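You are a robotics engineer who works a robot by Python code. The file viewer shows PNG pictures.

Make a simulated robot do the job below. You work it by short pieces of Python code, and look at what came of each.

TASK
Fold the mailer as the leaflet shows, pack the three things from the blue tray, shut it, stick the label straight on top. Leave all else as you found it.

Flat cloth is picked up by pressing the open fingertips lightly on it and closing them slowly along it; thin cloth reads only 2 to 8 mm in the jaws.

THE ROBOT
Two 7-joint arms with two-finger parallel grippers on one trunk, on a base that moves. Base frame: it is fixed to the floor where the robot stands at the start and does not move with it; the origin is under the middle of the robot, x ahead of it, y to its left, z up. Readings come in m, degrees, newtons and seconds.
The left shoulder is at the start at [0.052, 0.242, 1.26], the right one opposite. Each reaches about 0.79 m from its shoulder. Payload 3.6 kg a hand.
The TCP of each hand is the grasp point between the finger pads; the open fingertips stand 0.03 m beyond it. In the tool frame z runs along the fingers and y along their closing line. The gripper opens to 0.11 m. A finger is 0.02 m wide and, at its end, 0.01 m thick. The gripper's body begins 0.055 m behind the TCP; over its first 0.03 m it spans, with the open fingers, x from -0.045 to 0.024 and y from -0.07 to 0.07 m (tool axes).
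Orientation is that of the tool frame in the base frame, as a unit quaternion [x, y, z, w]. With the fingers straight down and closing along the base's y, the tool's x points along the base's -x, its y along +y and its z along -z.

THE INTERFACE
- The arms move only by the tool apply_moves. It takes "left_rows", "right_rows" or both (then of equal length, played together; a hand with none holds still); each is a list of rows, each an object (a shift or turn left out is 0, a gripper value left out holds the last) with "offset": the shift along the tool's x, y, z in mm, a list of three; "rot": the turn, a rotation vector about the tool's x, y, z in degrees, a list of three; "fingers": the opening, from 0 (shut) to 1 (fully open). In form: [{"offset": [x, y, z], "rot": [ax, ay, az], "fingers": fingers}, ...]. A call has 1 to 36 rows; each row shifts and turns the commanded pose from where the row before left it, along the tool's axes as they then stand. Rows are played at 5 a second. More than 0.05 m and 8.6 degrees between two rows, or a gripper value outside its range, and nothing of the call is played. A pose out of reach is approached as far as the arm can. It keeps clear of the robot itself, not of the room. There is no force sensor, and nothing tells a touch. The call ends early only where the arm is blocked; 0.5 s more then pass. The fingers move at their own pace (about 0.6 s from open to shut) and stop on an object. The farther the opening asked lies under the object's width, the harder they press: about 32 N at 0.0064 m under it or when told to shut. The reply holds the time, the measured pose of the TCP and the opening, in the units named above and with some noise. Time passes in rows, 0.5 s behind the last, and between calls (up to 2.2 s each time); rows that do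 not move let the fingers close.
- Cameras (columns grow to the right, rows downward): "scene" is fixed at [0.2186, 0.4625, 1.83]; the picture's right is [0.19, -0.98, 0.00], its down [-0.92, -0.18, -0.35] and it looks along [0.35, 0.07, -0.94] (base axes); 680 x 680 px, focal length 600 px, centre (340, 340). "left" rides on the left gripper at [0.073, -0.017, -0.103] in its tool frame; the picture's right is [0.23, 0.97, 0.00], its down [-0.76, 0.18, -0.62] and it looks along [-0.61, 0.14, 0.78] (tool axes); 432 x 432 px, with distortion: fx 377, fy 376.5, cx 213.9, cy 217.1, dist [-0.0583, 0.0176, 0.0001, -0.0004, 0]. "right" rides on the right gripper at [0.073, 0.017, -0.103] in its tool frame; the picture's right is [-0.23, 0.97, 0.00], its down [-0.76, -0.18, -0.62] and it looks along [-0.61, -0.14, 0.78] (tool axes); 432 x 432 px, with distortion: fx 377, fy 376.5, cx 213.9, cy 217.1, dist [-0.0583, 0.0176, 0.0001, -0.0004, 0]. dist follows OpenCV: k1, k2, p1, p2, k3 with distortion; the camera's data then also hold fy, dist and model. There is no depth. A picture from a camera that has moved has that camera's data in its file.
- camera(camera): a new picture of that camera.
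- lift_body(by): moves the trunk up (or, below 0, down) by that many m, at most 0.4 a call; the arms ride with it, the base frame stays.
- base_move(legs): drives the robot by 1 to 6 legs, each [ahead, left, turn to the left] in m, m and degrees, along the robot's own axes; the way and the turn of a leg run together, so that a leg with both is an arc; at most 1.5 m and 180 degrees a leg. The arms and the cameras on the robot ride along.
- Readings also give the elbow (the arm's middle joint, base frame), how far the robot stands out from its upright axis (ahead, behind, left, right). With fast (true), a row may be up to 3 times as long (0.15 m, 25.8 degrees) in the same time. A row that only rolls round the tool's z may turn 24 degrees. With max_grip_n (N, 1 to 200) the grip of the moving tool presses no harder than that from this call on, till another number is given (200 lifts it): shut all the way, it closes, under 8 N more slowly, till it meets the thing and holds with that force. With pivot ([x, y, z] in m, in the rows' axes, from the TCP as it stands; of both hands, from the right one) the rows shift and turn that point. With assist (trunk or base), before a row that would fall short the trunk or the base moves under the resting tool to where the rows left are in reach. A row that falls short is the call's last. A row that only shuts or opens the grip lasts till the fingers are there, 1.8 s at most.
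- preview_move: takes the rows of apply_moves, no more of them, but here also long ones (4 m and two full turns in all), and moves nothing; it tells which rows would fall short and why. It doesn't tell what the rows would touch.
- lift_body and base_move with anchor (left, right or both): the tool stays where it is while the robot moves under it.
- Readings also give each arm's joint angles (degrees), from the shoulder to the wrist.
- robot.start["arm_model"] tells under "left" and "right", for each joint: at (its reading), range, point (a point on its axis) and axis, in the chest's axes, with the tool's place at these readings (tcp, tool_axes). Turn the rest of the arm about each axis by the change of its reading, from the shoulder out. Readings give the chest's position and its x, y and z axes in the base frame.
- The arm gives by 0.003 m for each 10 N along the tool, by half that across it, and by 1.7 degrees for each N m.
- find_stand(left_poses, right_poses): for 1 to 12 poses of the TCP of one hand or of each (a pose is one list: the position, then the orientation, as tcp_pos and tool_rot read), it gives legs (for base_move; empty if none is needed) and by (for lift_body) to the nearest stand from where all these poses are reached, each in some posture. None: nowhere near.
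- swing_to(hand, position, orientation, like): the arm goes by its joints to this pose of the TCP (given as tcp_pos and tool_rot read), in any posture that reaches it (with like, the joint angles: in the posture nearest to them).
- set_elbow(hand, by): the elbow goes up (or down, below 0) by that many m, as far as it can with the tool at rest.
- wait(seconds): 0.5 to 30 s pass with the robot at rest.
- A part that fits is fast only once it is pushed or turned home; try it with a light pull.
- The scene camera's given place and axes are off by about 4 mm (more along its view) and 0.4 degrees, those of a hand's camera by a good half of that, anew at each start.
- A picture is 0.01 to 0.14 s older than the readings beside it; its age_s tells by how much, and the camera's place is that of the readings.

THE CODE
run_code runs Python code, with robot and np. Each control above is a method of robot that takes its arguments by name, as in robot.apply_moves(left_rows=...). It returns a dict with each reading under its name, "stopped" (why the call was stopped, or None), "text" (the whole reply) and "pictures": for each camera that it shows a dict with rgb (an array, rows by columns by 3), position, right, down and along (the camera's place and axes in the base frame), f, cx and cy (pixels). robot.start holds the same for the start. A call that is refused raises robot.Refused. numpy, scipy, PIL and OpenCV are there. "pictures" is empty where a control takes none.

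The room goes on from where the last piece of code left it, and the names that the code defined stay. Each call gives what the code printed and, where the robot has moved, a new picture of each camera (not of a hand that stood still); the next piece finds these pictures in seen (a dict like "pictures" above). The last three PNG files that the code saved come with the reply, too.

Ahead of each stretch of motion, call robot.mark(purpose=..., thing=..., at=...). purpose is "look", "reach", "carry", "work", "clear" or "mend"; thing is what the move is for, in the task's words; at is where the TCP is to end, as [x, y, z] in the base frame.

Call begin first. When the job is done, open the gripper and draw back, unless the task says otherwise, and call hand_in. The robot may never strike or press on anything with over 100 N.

Request:
begin()

```text
The code runs in /workdir/runs/start0.
clock: 0.0
left_tcp_pos: [0.1963, 0.6772, 0.973]
left_tool_rot: [0.0, 1.0, 0.0, 0.0]
left_width: 0.11
left_joint angles: [-35.2, 55.1, 56.8, 89.1, 106.5, -123.4, 12.9]
left_elbow: [-0.038, 0.5088, 1.1271]
right_tcp_pos: [0.4315, 0.083, 0.9965]
right_tool_rot: [0.0, 1.0, 0.0, 0.0]
right_width: 0.1102
right_joint angles: [92.0, -3.7, -100.1, 77.5, -119.7, 95.4, -127.2]
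right_elbow: [0.3603, -0.1925, 1.2396]
trunk travel left (down, up): [-0.375, 0.388]
robot x, y, heading: [-0.002, -0.0066, -0.1]
stands out: [0.49, 0.272, 0.747, 0.298]
chest position: [0.0325, -0.0002, 1.2621]
chest axes: [[0.996, 0.0, -0.0888], [0.0, 1.0, -0.0002], [0.0888, 0.0002, 0.996]]
at 0 s; pictures: scene, right, left
```

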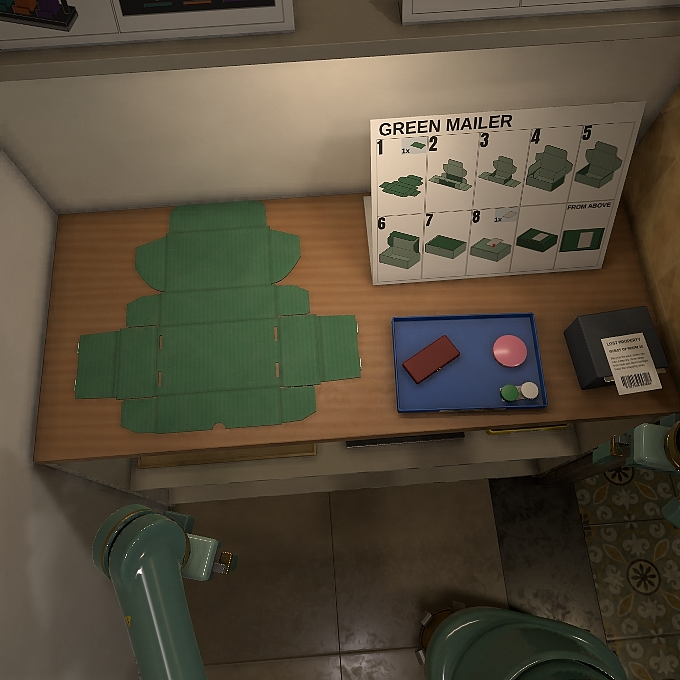

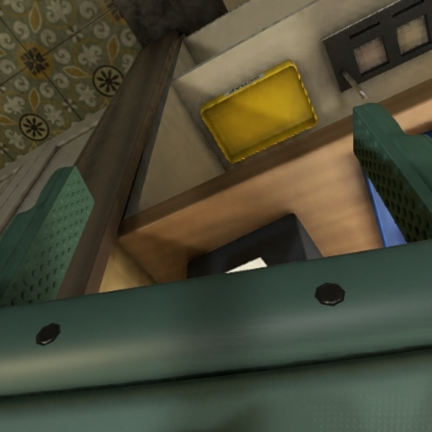

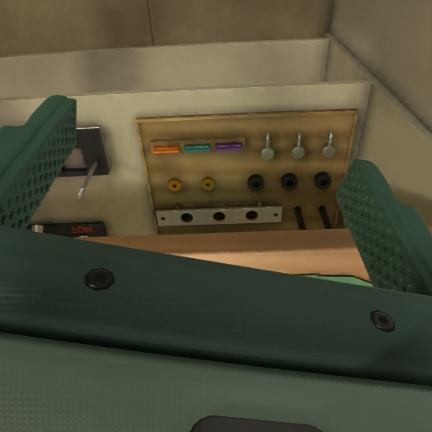

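```python
from PIL import Image
import cv2, json
print(robot.start.keys())
print(robot.start['text'])
print(json.dumps(robot.start['arm_model'], default=lambda o: np.array(o).tolist()))
P=robot.start['pictures']
for k,v in P.items():
    print(k,{a:(b if a!='rgb' else b.shape) for a,b in v.items()})
def crop(img,x0,y0,x1,y1,s,name):
    im=Image.fromarray(img[y0:y1,x0:x1]).resize((int((x1-x0)*s),int((y1-y0)*s)),Image.LANCZOS); im.save(name)
S=[robot.camera(camera='scene')['pictures']['scene']['rgb'].astype(float) for i in range(8)]
S0=np.clip(np.mean(S,0),0,255).astype(np.uint8)
crop(S0,360,95,660,295,4,'a.png')
crop(S0,60,185,380,445,3.5,'b.png')
crop(S0,380,290,680,430,4,'c.png')
```

```text
dict_keys(['stopped', 'text', 'clock', 'left_tcp_pos', 'left_tool_rot', 'left_width', 'left_joint angles', 'left_elbow', 'right_tcp_pos', 'right_tool_rot', 'right_width', 'right_joint angles', 'right_elbow', 'trunk travel left (down, up)', 'robot x, y, heading', 'stands out', 'chest position', 'chest axes', 'pictures', 'arm_model'])
clock: 0.0
left_tcp_pos: [0.1963, 0.6772, 0.973]
left_tool_rot: [0.0, 1.0, 0.0, 0.0]
left_width: 0.11
left_joint angles: [-35.2, 55.1, 56.8, 89.1, 106.5, -123.4, 12.9]
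left_elbow: [-0.038, 0.5088, 1.1271]
right_tcp_pos: [0.4315, 0.083, 0.9965]
right_tool_rot: [0.0, 1.0, 0.0, 0.0]
right_width: 0.1102
right_joint angles: [92.0, -3.7, -100.1, 77.5, -119.7, 95.4, -127.2]
right_elbow: [0.3603, -0.1925, 1.2396]
trunk travel left (down, up): [-0.375, 0.388]
robot x, y, heading: [-0.002, -0.0066, -0.1]
stands out: [0.49, 0.272, 0.747, 0.298]
chest position: [0.0325, -0.0002, 1.2621]
chest axes: [[0.996, 0.0, -0.0888], [0.0, 1.0, -0.0002], [0.0888, 0.0002, 0.996]]
{"left": {"at": [-35.24, 55.11, 56.83, 89.06, 106.46, -123.35, 12.94], "range": [[-66.0, 170.0], [-23.0, 147.0], [-147.0, 147.0], [2.0, 144.0], [-164.0, 164.0], [-164.0, 164.0], [-172.0, 172.0]], "point": [[0.0198, 0.1735, 0.0001], [0.0198, 0.2415, 0.0002], [-0.0111, 0.3183, -0.0436], [-0.0586, 0.5114, -0.1384], [0.0086, 0.5805, -0.1303], [0.1726, 0.6768, -0.0837], [0.1775, 0.6769, -0.1385]], "axis": [[0.0, -1.0, -0.0002], [0.8168, 0.0001, -0.5769], [0.33, -0.8204, 0.4671], [0.4248, -0.3128, -0.8495], [-0.8375, -0.4922, -0.2375], [-0.2376, -0.844, 0.4809], [-0.0889, -0.0001, 0.996]], "slides": [false, false, false, false, false, false, false], "tcp": [0.1895, 0.6769, -0.273], "tool_axes": [[-0.996, 0.0, -0.0889], [0.0, 1.0, 0.0001], [0.0889, 0.0001, -0.996]]}, "right": {"at": [92.0, -3.66, -100.12, 77.52, -119.7, 95.4, -127.24], "range": [[-66.0, 170.0], [-23.0, 147.0], [-147.0, 147.0], [2.0, 144.0], [-164.0, 164.0], [-164.0, 164.0], [-172.0, 172.0]], "point": [[0.0198, -0.1739, 0.0001], [0.0198, -0.2419, 0.0001], [0.1131, -0.2359, 0.0034], [0.3293, -0.1933, 0.0058], [0.3728, -0.108, -0.0074], [0.4042, 0.0825, -0.0398], [0.4091, 0.0825, -0.0946]], "axis": [[0.0, -1.0, -0.0002], [0.035, 0.0002, -0.9994], [0.9973, 0.0639, 0.035], [-0.0457, 0.1751, 0.9835], [0.1602, 0.9731, -0.1658], [-0.6419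, 0.5244, -0.5594], [0.089, 0.0002, -0.996]], "slides": [false, false, false, false, false, false, false], "tcp": [0.4211, 0.0826, -0.2291], "tool_axes": [[-0.996, 0.0004, -0.0891], [0.0003, 1.0, 0.0002], [0.089, 0.0002, -0.996]]}}
scene {'position': array([0.2186, 0.4625, 1.83  ]), 'right': array([ 0.1924, -0.9813,  0.    ]), 'down': array([-0.9186, -0.1801, -0.3517]), 'along': array([ 0.3451,  0.0677, -0.9361]), 'f': 600.4, 'cx': 340.0, 'cy': 340.0, 'age_s': 0.091, 'rgb': (680, 680, 3)}
right {'position': array([0.3574, 0.1007, 1.0993]), 'right': array([ 0.2273,  0.9739, -0.0015]), 'down': array([ 0.7611, -0.1767,  0.6242]), 'along': array([ 0.6075, -0.143 , -0.7813]), 'f': 377.0, 'cx': 213.9, 'cy': 217.1, 'fy': 376.5, 'dist': array([-0.0583,  0.0176,  0.0001, -0.0004,  0.    ]), 'model': 'radial', 'age_s': 0.062, 'rgb': (432, 432, 3)}
left {'position': array([0.1247, 0.6608, 1.0769]), 'right': array([-2.264e-01,  9.740e-01, -5.000e-04]), 'down': array([0.7623, 0.1776, 0.6225]), 'along': array([ 0.6064,  0.1406, -0.7826]), 'f': 377.0, 'cx': 213.9, 'cy': 217.1, 'fy': 376.5, 'dist': array([-0.0583,  0.0176,  0.0001, -0.0004,  0.    ]), 'model': 'radial', 'age_s': 0.075, 'rgb': (432, 432, 3)}
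at 0 s; pictures: a.png, b.png, c.png
```

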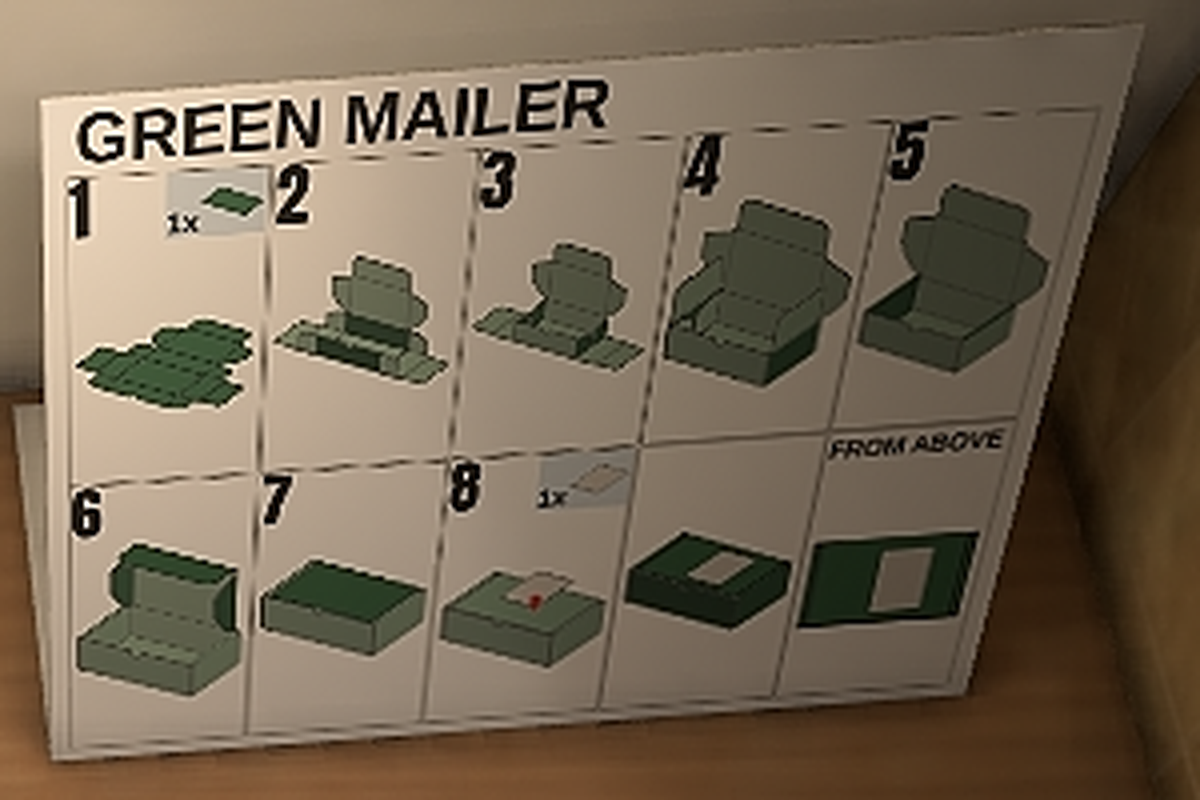

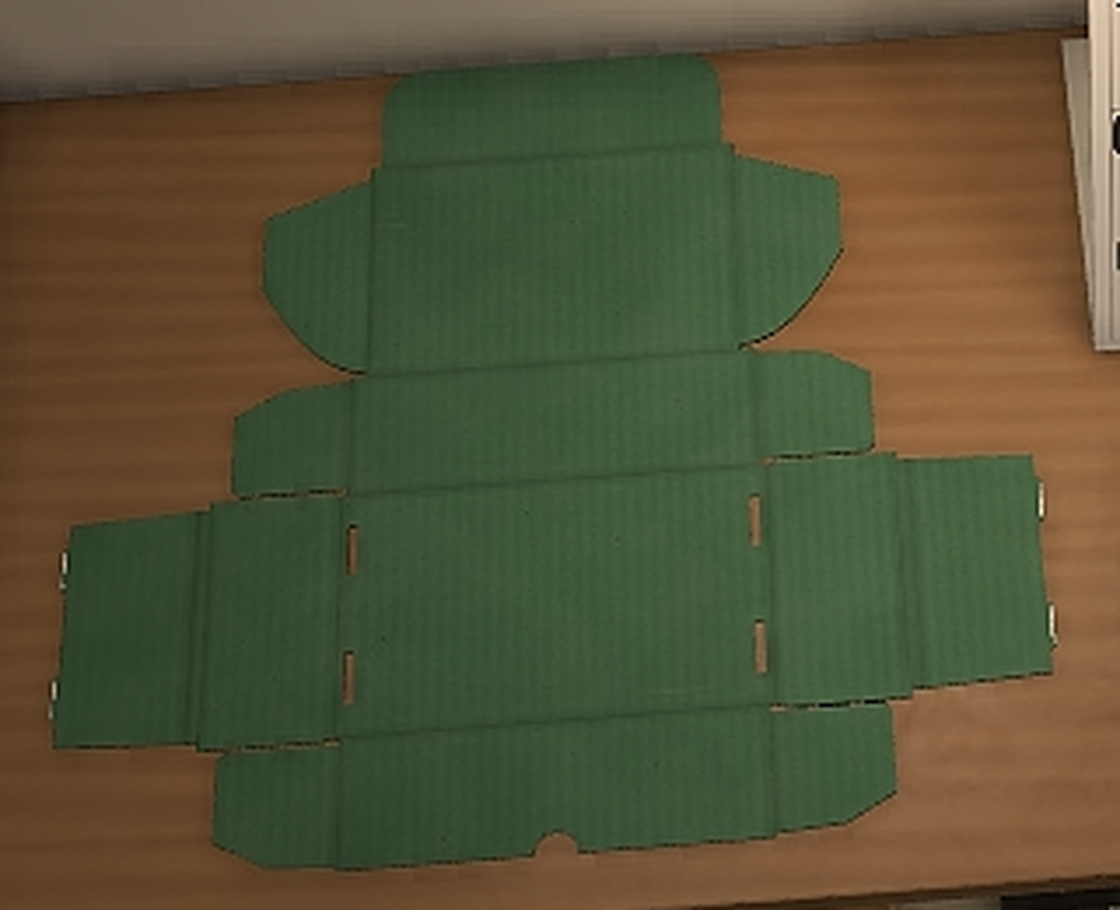

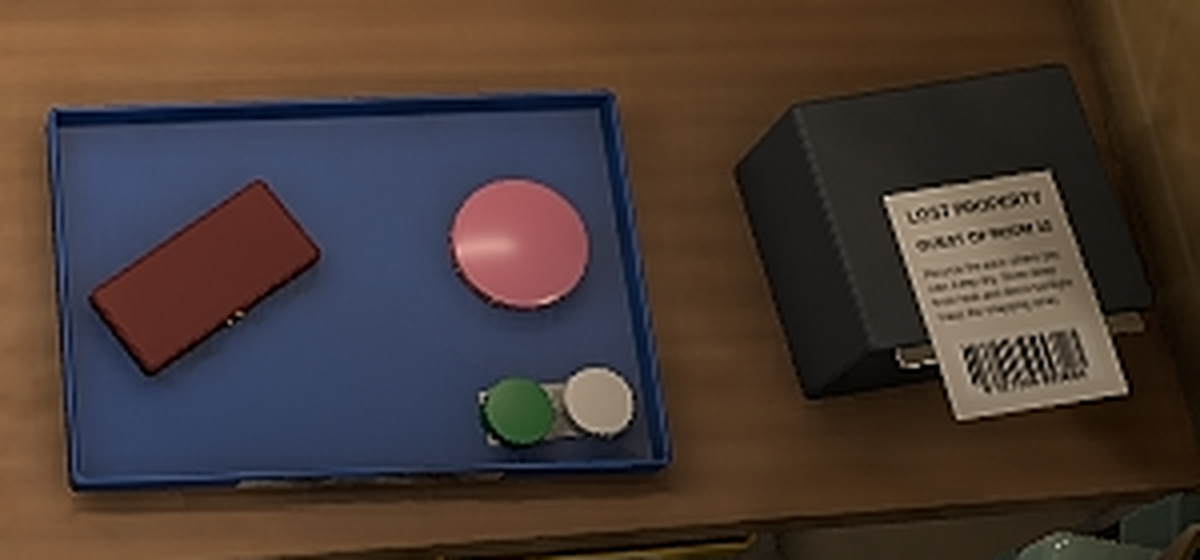

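```python
def avg(cam='scene',n=12):
    L=[robot.camera(camera=cam)['pictures'][cam] for i in range(n)]
    p=dict(L[-1]); p['rgb']=np.clip(np.mean([l['rgb'].astype(float) for l in L],0),0,255).astype(np.uint8); return p
A0=avg(n=20); S0=A0['rgb']
def crop(img,x0,y0,x1,y1,s,name,g=1.0):
    a=img[y0:y1,x0:x1].astype(float)
    if g!=1.0: a=255*(a/255)**g
    im=Image.fromarray(a.astype(np.uint8)).resize((int((x1-x0)*s),int((y1-y0)*s)),Image.BICUBIC); im.save(name)
crop(S0,422,145,528,205,12,'a.png',0.7)
crop(S0,520,130,630,200,12,'b.png',0.7)
crop(S0,372,205,522,280,9,'c.png',0.7)
```

```text
at 0 s; pictures: a.png, b.png, c.png
```

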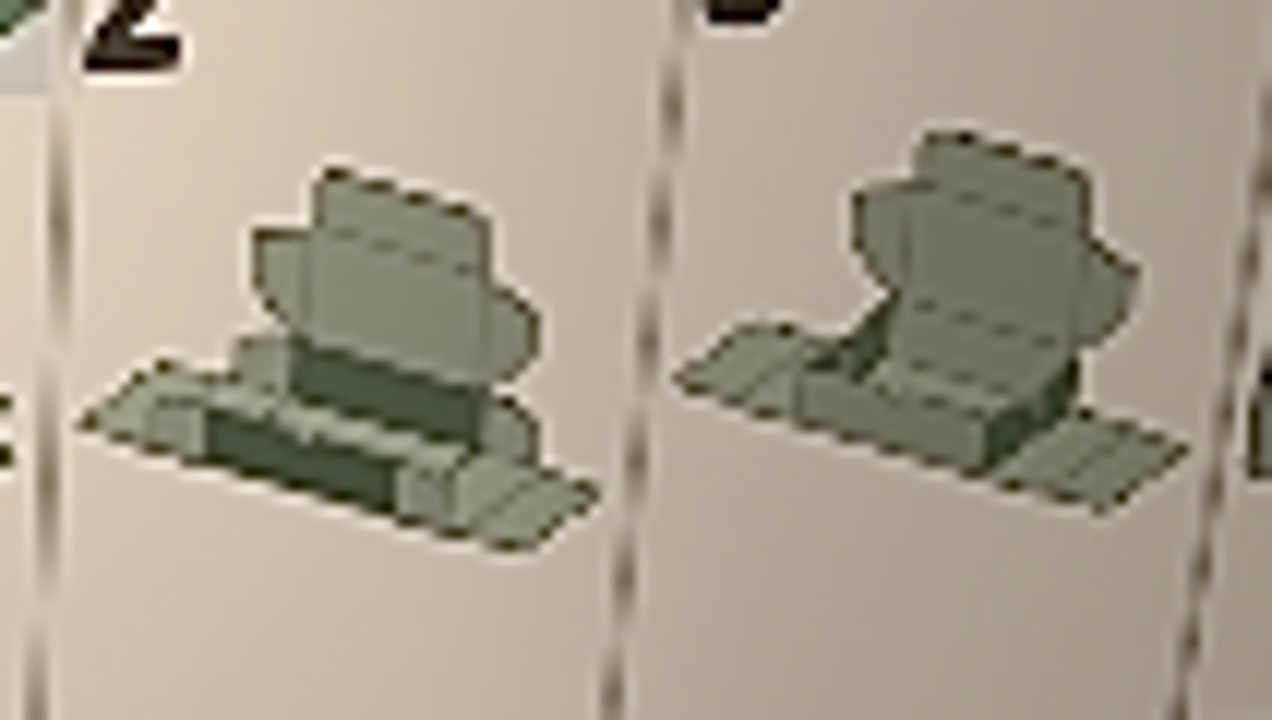

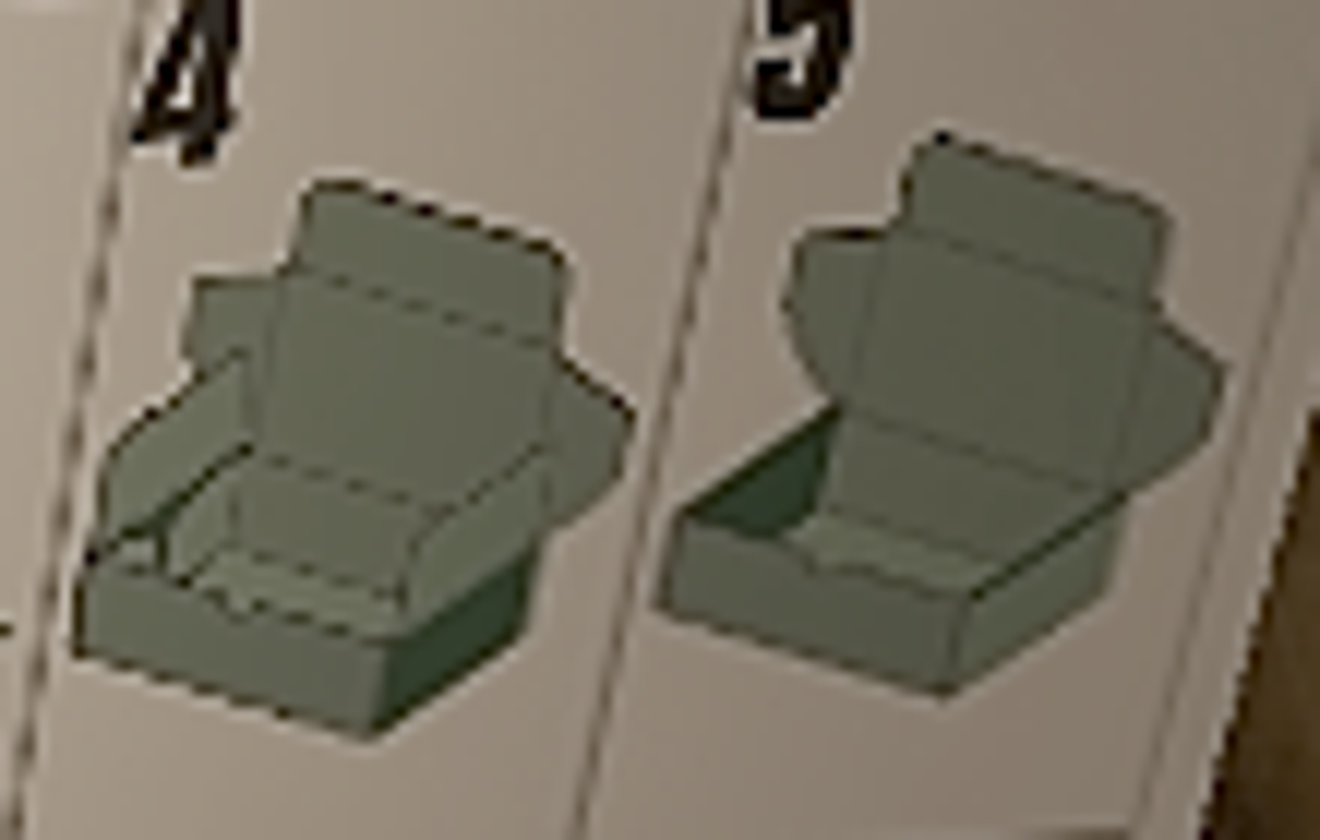

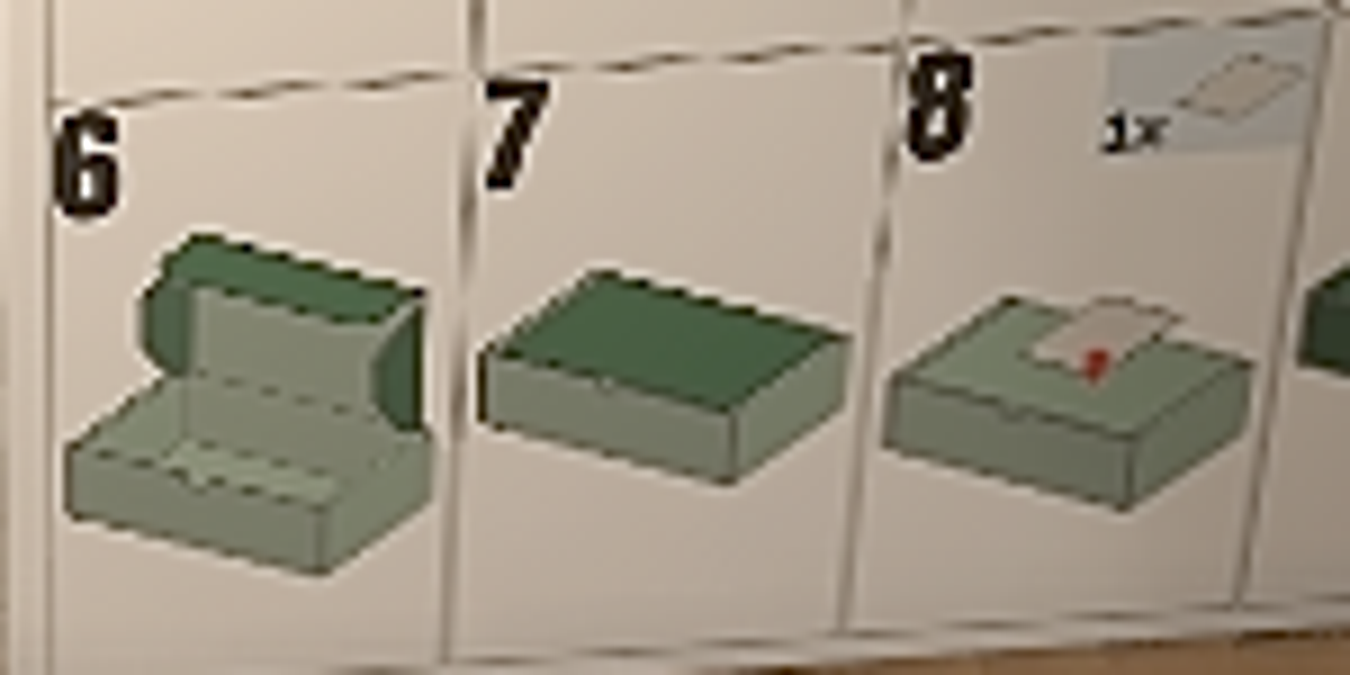

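```python
from scipy.spatial.transform import Rotation as Rot
AL=avg('left',12); AR=avg('right',12)
def ray(p,u,v):
    if 'dist' in p:
        K=np.array([[p['f'],0,p['cx']],[0,p['fy'],p['cy']],[0,0,1]])
        x,y=cv2.undistortPoints(np.array([[[u,v]]],float),K,np.array(p['dist']))[0,0]
    else: x,y=(u-p['cx'])/p['f'],(v-p['cy'])/p['f']
    d=np.array(p['along'])+x*np.array(p['right'])+y*np.array(p['down']); return np.array(p['position']),d/np.linalg.norm(d)
def onz(p,u,v,z):
    o,d=ray(p,u,v); return o+d*(z-o[2])/d[2]
def proj(p,X):
    X=np.atleast_2d(X)-p['position']; z=X@p['along']; x=X@p['right']/z; y=X@p['down']/z
    if 'dist' in p:
        k1,k2,p1,p2,k3=p['dist']; r2=x*x+y*y; f=1+k1*r2+k2*r2*r2
        x,y=x*f+2*p1*x*y+p2*(r2+2*x*x), y*f+p1*(r2+2*y*y)+2*p2*x*y
        return np.c_[p['cx']+p['f']*x,p['cy']+p['fy']*y]
    return np.c_[p['cx']+p['f']*x,p['cy']+p['f']*y]
def tri(*obs):
    A=np.zeros((3,3));b=np.zeros(3);R=[]
    for p,u,v in obs:
        o,d=ray(p,u,v);M=np.eye(3)-np.outer(d,d);A+=M;b+=M@o;R.append((o,M))
    X=np.linalg.solve(A,b); return X,[round(float(np.linalg.norm(M@(X-o))),4) for o,M in R]
crop(AL['rgb'],0,180,432,330,3,'a.png',0.7)
crop(AR['rgb'],80,60,432,310,3.5,'b.png',0.7)
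crop(S0,380,290,680,500,4,'c.png',0.6)
```

```text
at 0 s; pictures: a.png, b.png, c.png
```

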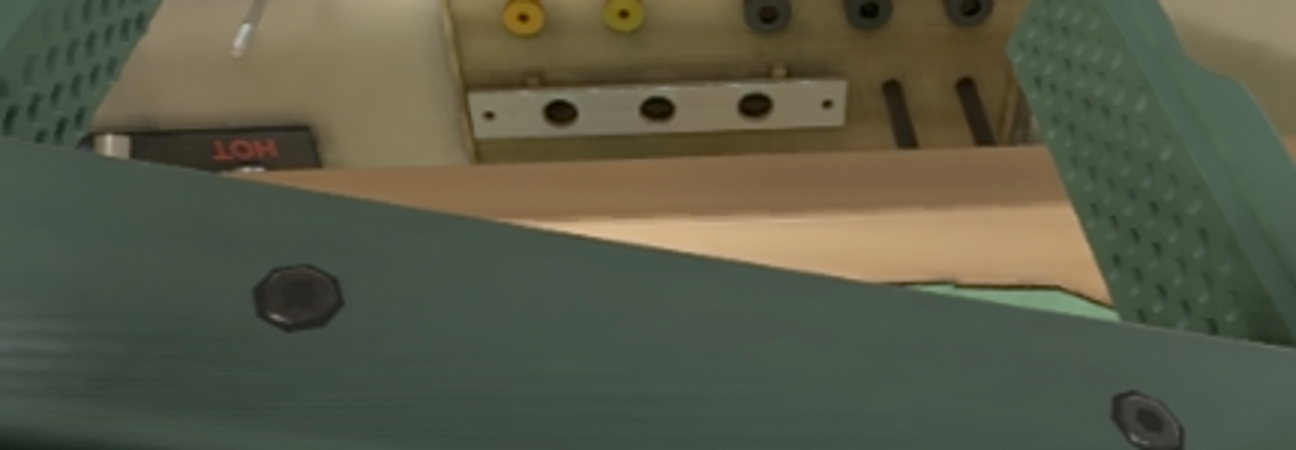

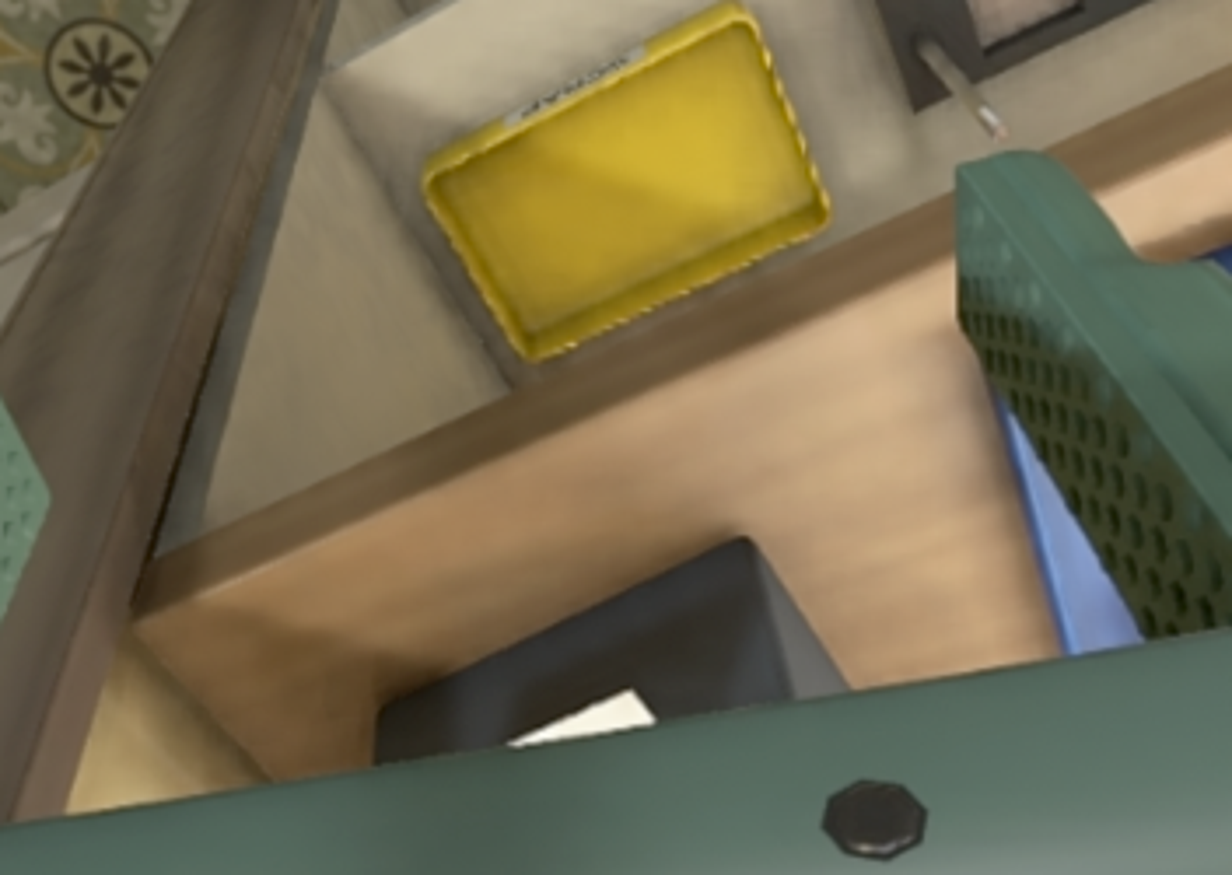

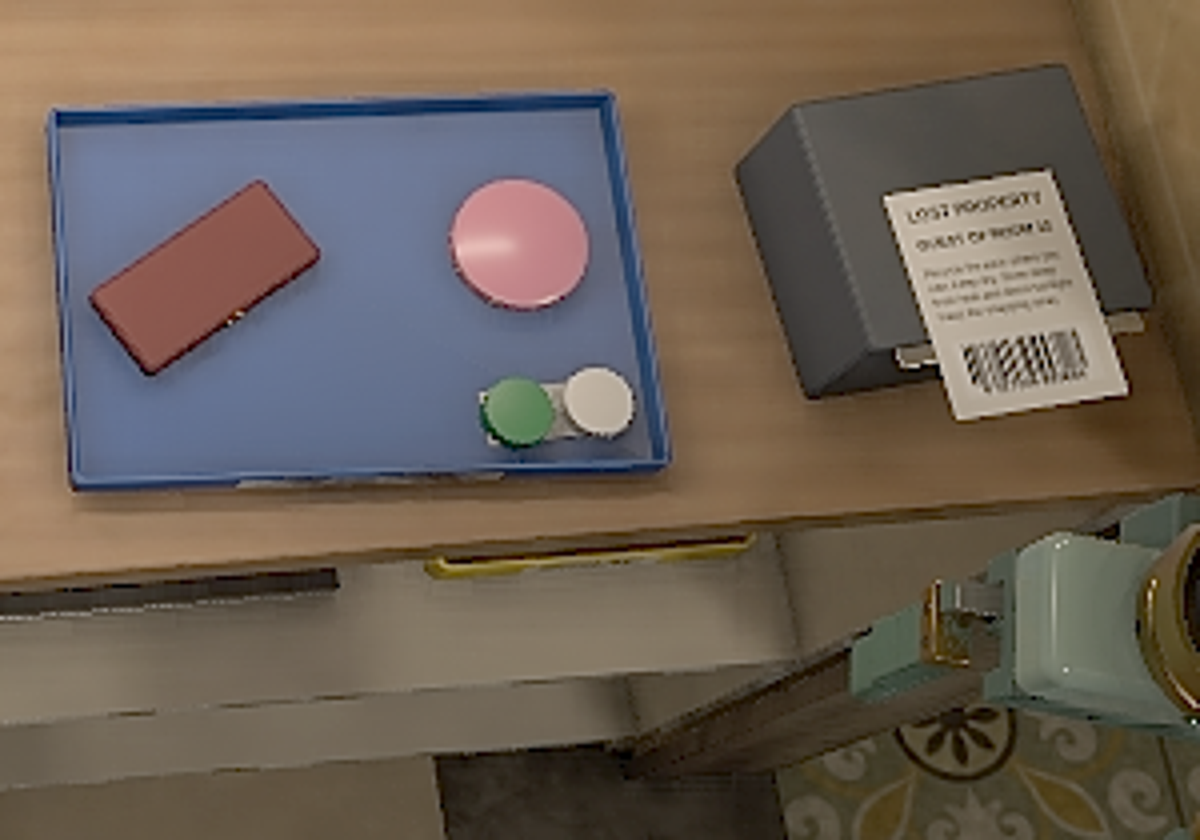

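```python
print(tri((AR,292.9,213.7),(A0,582.5,389.5)))
print(tri((AR,260.9,257.1),(A0,619.2,395)))
print(tri((AL,352.7,275.7),(A0,135.7,432.4)))
print(tri((AL,317.3,274.3),(A0,156,433.6)))
```

```text
(array([0.5671773 , 0.11773888, 0.85034386]), [0.0048, 0.0048])
(array([0.54564545, 0.08591466, 0.91672108]), [0.0057, 0.0057])
(array([0.35583586, 0.84497251, 0.83136105]), [0.0056, 0.0056])
(array([0.36113084, 0.81098995, 0.83112192]), [0.0054, 0.0054])
at 0 s; pictures: none, as the robot has not moved
```

```python
np.set_printoptions(precision=4,suppress=True,linewidth=160)
ZT=0.84
def b(u,v): return onz(A0,60+u/3.5,185+v/3.5,ZT)
pts=dict(baseFL=(340,740),baseFR=(772,706),baseBL=(347,494),baseBR=(764,463),frontL=(336,870),frontR=(776,837),backL=(352,380),backR=(752,349),lidL=(373,170),lidR=(734,145),tuckL=(410,73),tuckR=(700,54),
 sideL1f=(198,750),sideL1b=(211,503),sideL2f=(53,747),sideL2b=(72,527),sideR1f=(913,697),sideR1b=(895,452),sideR2f=(1053,672),sideR2b=(1032,455),earFL=(214,800),earFR=(894,750),earBL=(233,455),earBR=(873,410),wingL=(263,250),wingR=(841,215))
W={k:b(*v) for k,v in pts.items()}
for k,v in W.items(): print(k,v)
for k,(u,v) in dict(tFL=(34,461),tBL=(58,213),tFR=(680,411),tB=(360,195),trayFL=(398,412),trayFR=(547,407),trayBL=(392,318),trayBR=(533,314),leafL=(373,285),leafR=(602,268),leafB=(364,196)).items(): print(k,onz(A0,u,v,ZT))
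print(onz(AR,118,237,ZT))
```

```text
baseFL [0.4231 0.8197 0.84  ]
baseFR [0.4802 0.6175 0.84  ]
baseBL [0.5476 0.8545 0.84  ]
baseBR [0.6049 0.6507 0.84  ]
frontL [0.3614 0.8025 0.84  ]
frontR [0.4172 0.6009 0.84  ]
backL [0.6092 0.8708 0.84  ]
backR [0.6664 0.6715 0.84  ]
lidL [0.7311 0.8965 0.84  ]
lidR [0.7837 0.7091 0.84  ]
tuckL [0.7937 0.8944 0.84  ]
tuckR [0.8362 0.741  0.84  ]
sideL1f [0.405  0.8858 0.84  ]
sideL1b [0.5296 0.9207 0.84  ]
sideL2f [0.3929 0.9554 0.84  ]
sideL2b [0.5036 0.9854 0.84  ]
sideR1f [0.4979 0.5507 0.84  ]
sideR1b [0.6237 0.5863 0.84  ]
sideR2f [0.5237 0.4858 0.84  ]
sideR2b [0.6356 0.5172 0.84  ]
earFL [0.3828 0.8703 0.84  ]
earFR [0.47   0.5544 0.84  ]
earBL [0.557  0.9181 0.84  ]
earBR [0.6446 0.6023 0.84  ]
wingL [0.6731 0.9397 0.84  ]
wingR [0.7528 0.643  0.84  ]
tFL [0.2795 0.9851 0.84  ]
tBL [0.7345 1.1136 0.84  ]
tFR [ 0.5684 -0.0532  0.84  ]
tB [0.8855 0.5538 0.84  ]
trayFL [0.4752 0.4132 0.84  ]
trayFR [0.5322 0.1674 0.84  ]
trayBL [0.6426 0.451  0.84  ]
trayBR [0.6989 0.2045 0.84  ]
leafL [0.7003 0.4956 0.84  ]
leafR [0.8158 0.0872 0.84  ]
leafB [0.8847 0.5458 0.84  ]
[ 0.5619 -0.0383  0.84  ]
at 0 s; pictures: none, as the robot has not moved
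```

```python
crop(S0,0,340,680,680,2,'a.png',0.5)
crop(AL['rgb'],0,0,432,432,2,'b.png',0.6)
crop(AR['rgb'],0,0,432,432,2,'c.png',0.6)
```

```text
at 0 s; pictures: a.png, b.png, c.png
```

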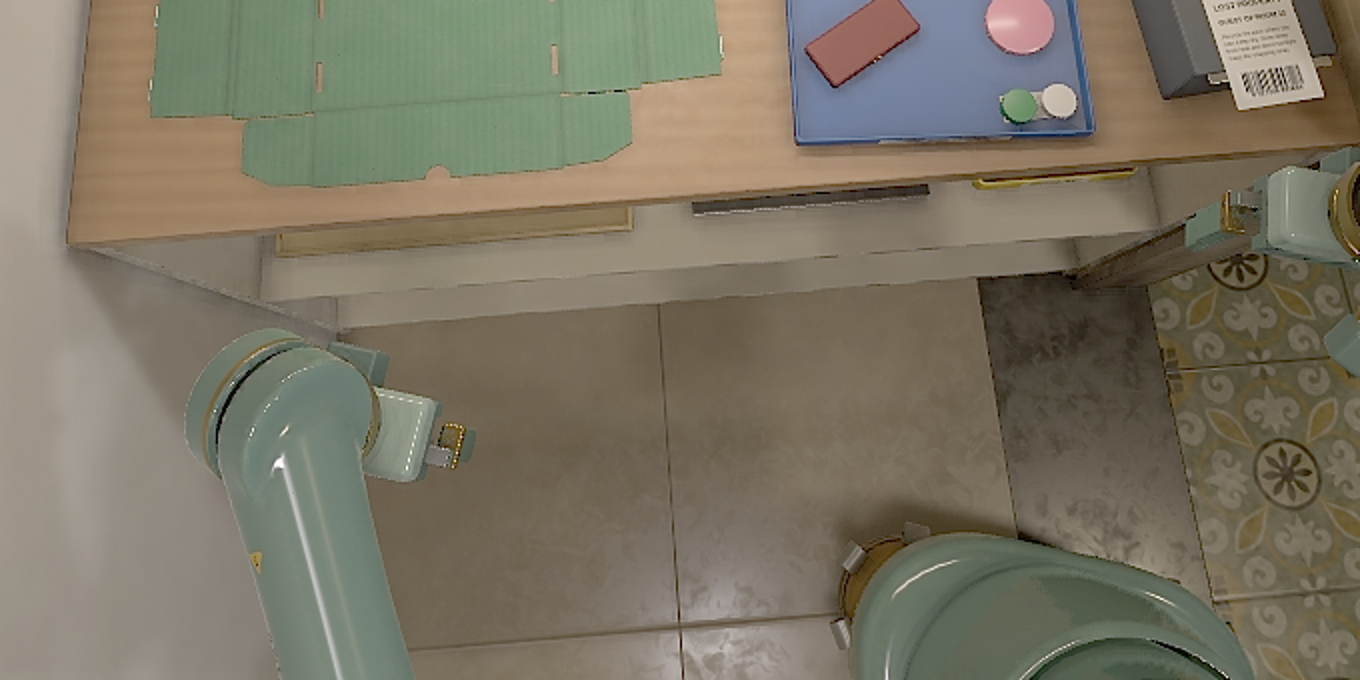

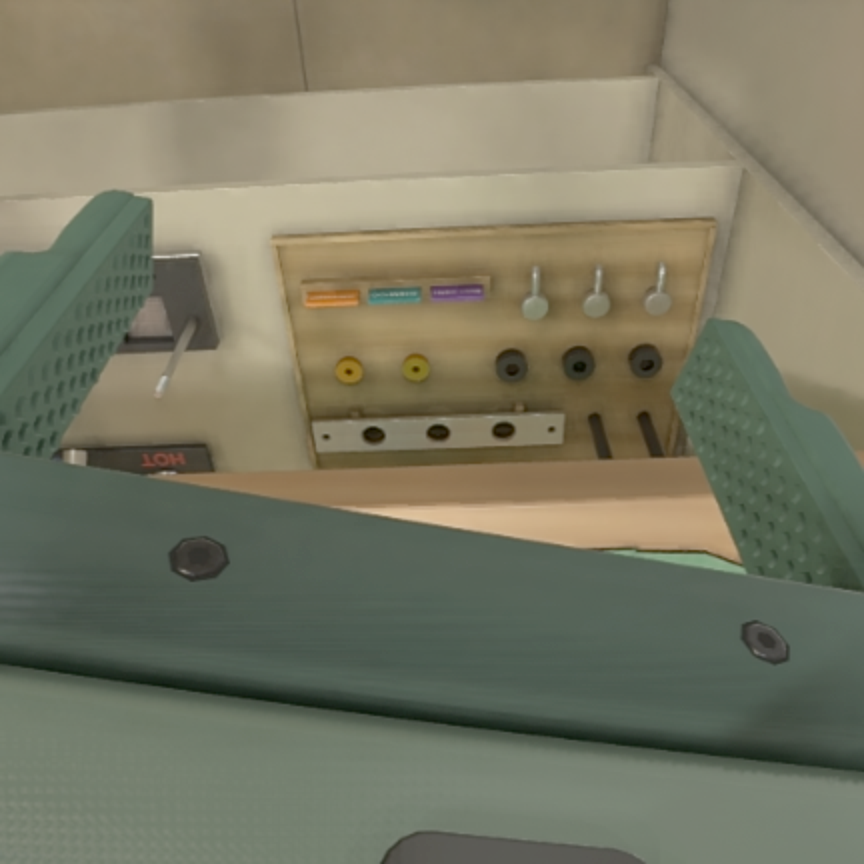

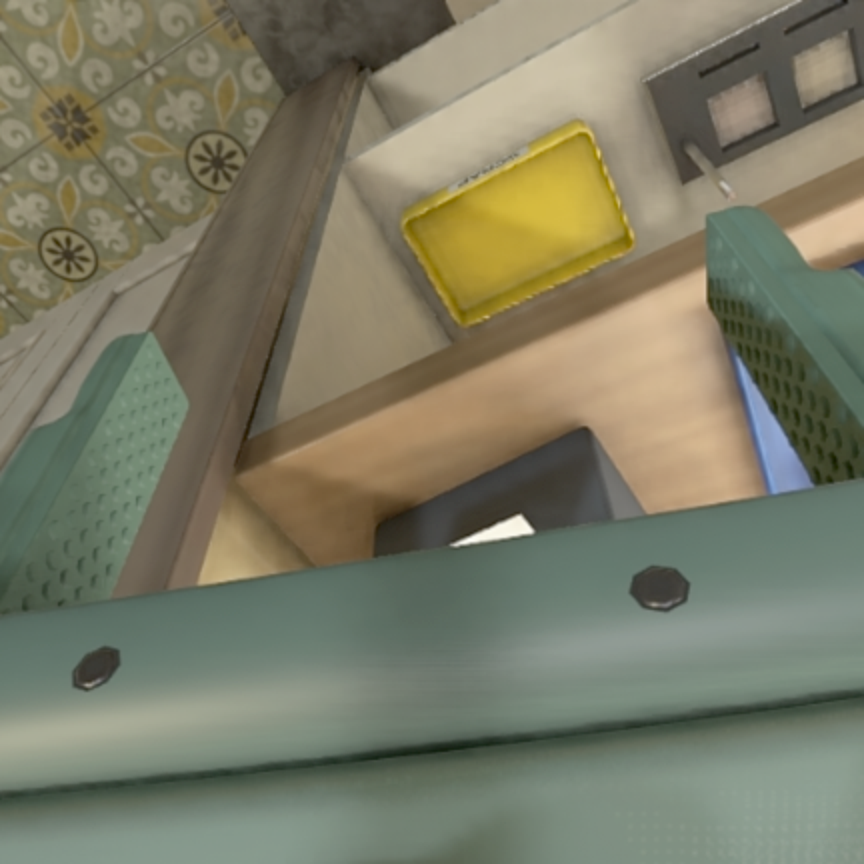

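```python
crop(AL['rgb'],320,145,432,300,7,'a.png',0.7)
crop(AL['rgb'],0,80,110,240,7,'b.png',0.7)
crop(AR['rgb'],335,90,432,250,7,'c.png',0.7)
def toolcam(side):
    s=-1 if side=='left' else 1
    return dict(position=np.array([0.073,0.017*s,-0.103]),f=377.,fy=376.5,cx=213.9,cy=217.1,dist=np.array([-0.0583,0.0176,0.0001,-0.0004,0]))
st=robot.start
TC={}
for side,A in (('left',AL),('right',AR)):
    R=Rot.from_quat(st[side+'_tool_rot']).as_matrix(); t=np.array(st[side+'_tcp_pos'])
    c=toolcam(side)
    for k in ('right','down','along'): c[k]=R.T@np.array(A[k])
    print(side,R.T@(A['position']-t),c['right'],c['down'],c['along'])
    TC[side]=c
    for y in (-.055,.055): print(proj(c,np.array([[.01,y,.03],[-.01,y,.03],[.01,y,0],[-.01,y,0]])))
```

```text
left [ 0.0716 -0.0164 -0.1039] [0.2264 0.974  0.0005] [-0.7623  0.1776 -0.6225] [-0.6064  0.1406  0.7826]
[[ 74.63   104.3765]
 [ 74.2137 151.3675]
 [ 45.8623 142.2945]
 [ 48.3029 194.5813]]
[[350.986  163.2948]
 [330.9704 201.7846]
 [375.6152 207.5586]
 [350.1079 248.7175]]
right [ 0.0741  0.0177 -0.1028] [-0.2273  0.9739  0.0015] [-0.7611 -0.1767 -0.6242] [-0.6075 -0.143   0.7813]
[[ 77.55   162.3871]
 [ 97.5907 200.896 ]
 [ 52.9147 206.6475]
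 [ 78.4436 247.8118]]
[[354.0552 103.5785]
 [354.4356 150.6111]
 [382.7907 141.5506]
 [380.2933 193.8632]]
at 0 s; pictures: a.png, b.png, c.png
```

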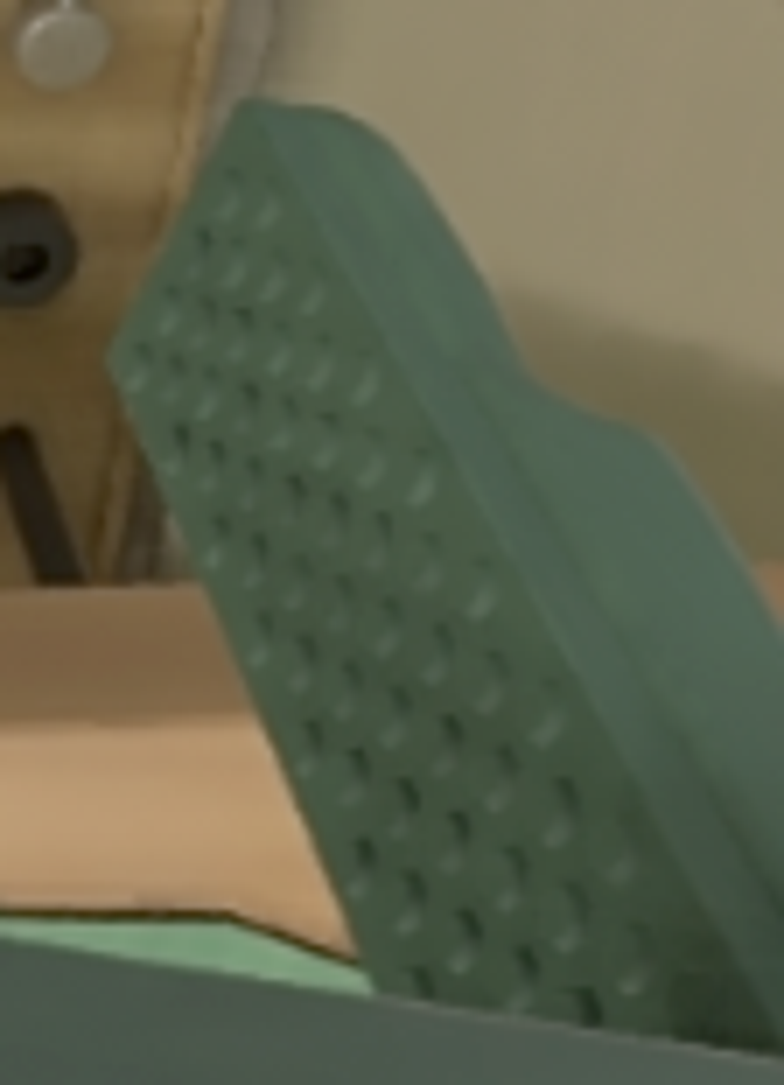

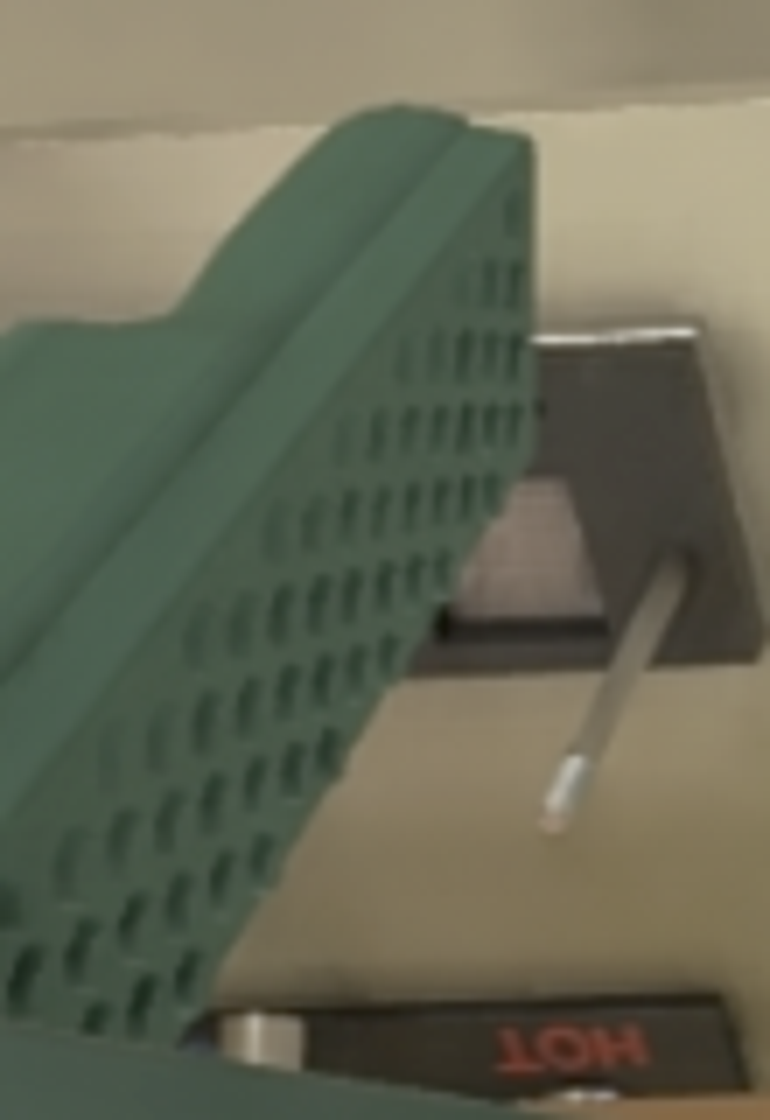

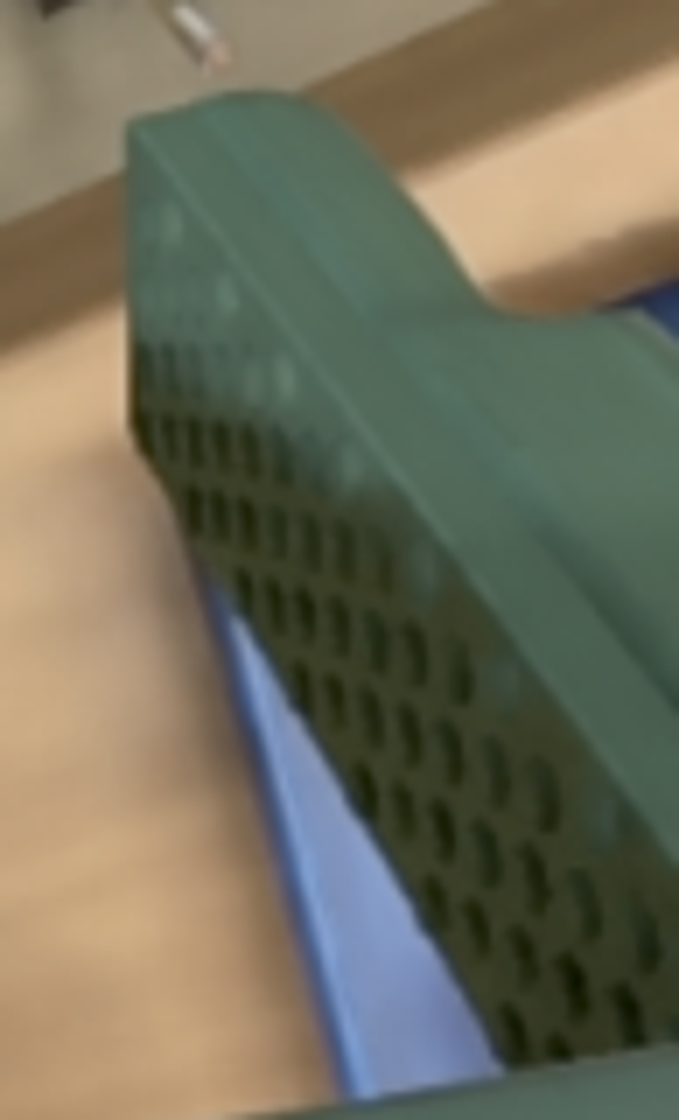

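```python
ANG=np.radians(15.6); C0=np.array([0.514,0.7356,ZT])
RT=Rot.from_euler('z',ANG).as_matrix()
def T2B(p): return C0+RT@np.array(p,float)
def B2T(p): return RT.T@(np.array(p,float)-C0)
for k,v in W.items(): print(k,B2T(v)[:2],end='; ')
print()
for (u,v) in [(420,638),(427,618),(457,606),(421,657)]: print('wheel',onz(A0,u,v,0.08))
for (u,v) in [(470,607),(510,610),(560,623),(600,640),(625,670),(430,650)]: print('shell',onz(A0,u,v,0.25),onz(A0,u,v,0.35))
for (u,v) in [(170,505),(330,492),(490,479),(537,483),(572,484)]: print('floor',B2T(onz(A0,u,v,0.0)))
for (u,v) in [(34,461),(340,440),(680,411),(58,213),(360,195)]: print('table',B2T(onz(A0,u,v,ZT)))
print(B2T(onz(AL,328,34,0)),B2T(onz(AL,333,0,0)),B2T(onz(AL,0,57,0.05)))
AM=robot.start['arm_model']
def fk(side,q):
    m=AM[side]; R=np.eye(3); t=np.zeros(3); P=[];Ax=[]
    for i in range(7):
        p=np.array(m['point'][i]); a=np.array(m['axis'][i]); a=a/np.linalg.norm(a)
        pw=R@p+t; aw=R@a; P.append(pw);Ax.append(aw)
        Ri=Rot.from_rotvec(aw*np.radians(q[i]-m['at'][i])).as_matrix()
        R=Ri@R; t=Ri@(t-pw)+pw
    return R@np.array(m['tcp'])+t, R@np.array(m['tool_axes']).T, np.array(P), np.array(Ax)
Rc=np.array(st['chest axes']).T; pc=np.array(st['chest position'])
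for s in ('left','right'):
    p,R,Pj,_=fk(s,AM[s]['at']); print(s,Rc@p+pc,(Rc@R).round(3),Pj@Rc.T+pc)
r=robot.camera(camera='scene'); print(r['text']); print(r.keys())
```

```text
baseFL [-0.065   0.1054]; baseFR [-0.0643 -0.1047]; baseBL [0.0643 0.1055]; baseBR [ 0.0647 -0.1063]; frontL [-0.1289  0.1055]; frontR [-0.1295 -0.1037]; backL [0.1281 0.1046]; backR [ 0.1296 -0.1028]; lidL [0.2524 0.0966]; lidR [ 0.2526 -0.098 ]; tuckL [0.3121 0.0777]; tuckR [ 0.3118 -0.0815]; sideL1f [-0.0646  0.174 ]; sideL1b [0.0648 0.1741]; sideL2f [-0.0575  0.2442]; sideL2b [0.0572 0.2434]; sideR1f [-0.0652 -0.1737]; sideR1b [ 0.0655 -0.1733]; sideR2f [-0.0578 -0.2432]; sideR2b [ 0.0584 -0.243 ]; earFL [-0.0902  0.165 ]; earFR [-0.0911 -0.1627]; earBL [0.0905 0.1642]; earBR [ 0.0899 -0.1635]; wingL [0.2082 0.1538]; wingR [ 0.2051 -0.1534]; 
wheel [0.0844 0.2223 0.08  ]
wheel [0.1352 0.2111 0.08  ]
wheel [0.1795 0.1366 0.08  ]
wheel [0.0408 0.2132 0.08  ]
shell [0.1872 0.1373 0.25  ] [0.1891 0.1579 0.35  ]
shell [0.1991 0.0421 0.25  ] [0.2003 0.0687 0.35  ]
shell [ 0.1937 -0.0777  0.25  ] [ 0.1952 -0.0436  0.35  ]
shell [ 0.1751 -0.1731  0.25  ] [ 0.1779 -0.1328  0.35  ]
shell [ 0.1228 -0.2329  0.25  ] [ 0.1289 -0.1889  0.35  ]
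shell [0.0767 0.2188 0.25  ] [0.0857 0.2342 0.35  ]
floor [-0.1517  0.3035 -0.84  ]
floor [-0.1515 -0.17   -0.84  ]
floor [-0.1513 -0.6505 -0.84  ]
floor [-0.174  -0.7886 -0.84  ]
floor [-0.1851 -0.8923 -0.84  ]
table [-0.1588  0.3034  0.    ]
table [-0.1637 -0.1989  0.    ]
table [-0.1598 -0.7744  0.    ]
table [0.314  0.3048 0.    ]
table [ 0.3089 -0.275   0.    ]
[-0.1503  0.326  -0.84  ] [-0.2318  0.3282 -0.84  ] [-0.1466 -0.5464 -0.79  ]
left [0.197  0.6766 0.9732] [[-1.  0.  0.]
 [-0.  1. -0.]
 [-0. -0. -1.]] [[ 0.0522  0.1733  1.2604]
 [ 0.0522  0.2413  1.2605]
 [ 0.0176  0.3181  1.2196]
 [-0.0382  0.5112  1.1294]
 [ 0.0295  0.5803  1.1314]
 [ 0.197   0.6766  1.1633]
 [ 0.197   0.6767  1.1083]]
right [0.4316 0.0824 0.9965] [[-1.  0.  0.]
 [ 0.  1.  0.]
 [-0. -0. -1.]] [[ 0.0522 -0.1741  1.2605]
 [ 0.0522 -0.2421  1.2605]
 [ 0.1454 -0.2361  1.2555]
 [ 0.361  -0.1935  1.2387]
 [ 0.4032 -0.1082  1.2216]
 [ 0.4315  0.0823  1.1865]
 [ 0.4316  0.0823  1.1315]]
taken
dict_keys(['stopped', 'text', 'taken', 'pictures'])
at 0 s; pictures: none, as the robot has not moved
```

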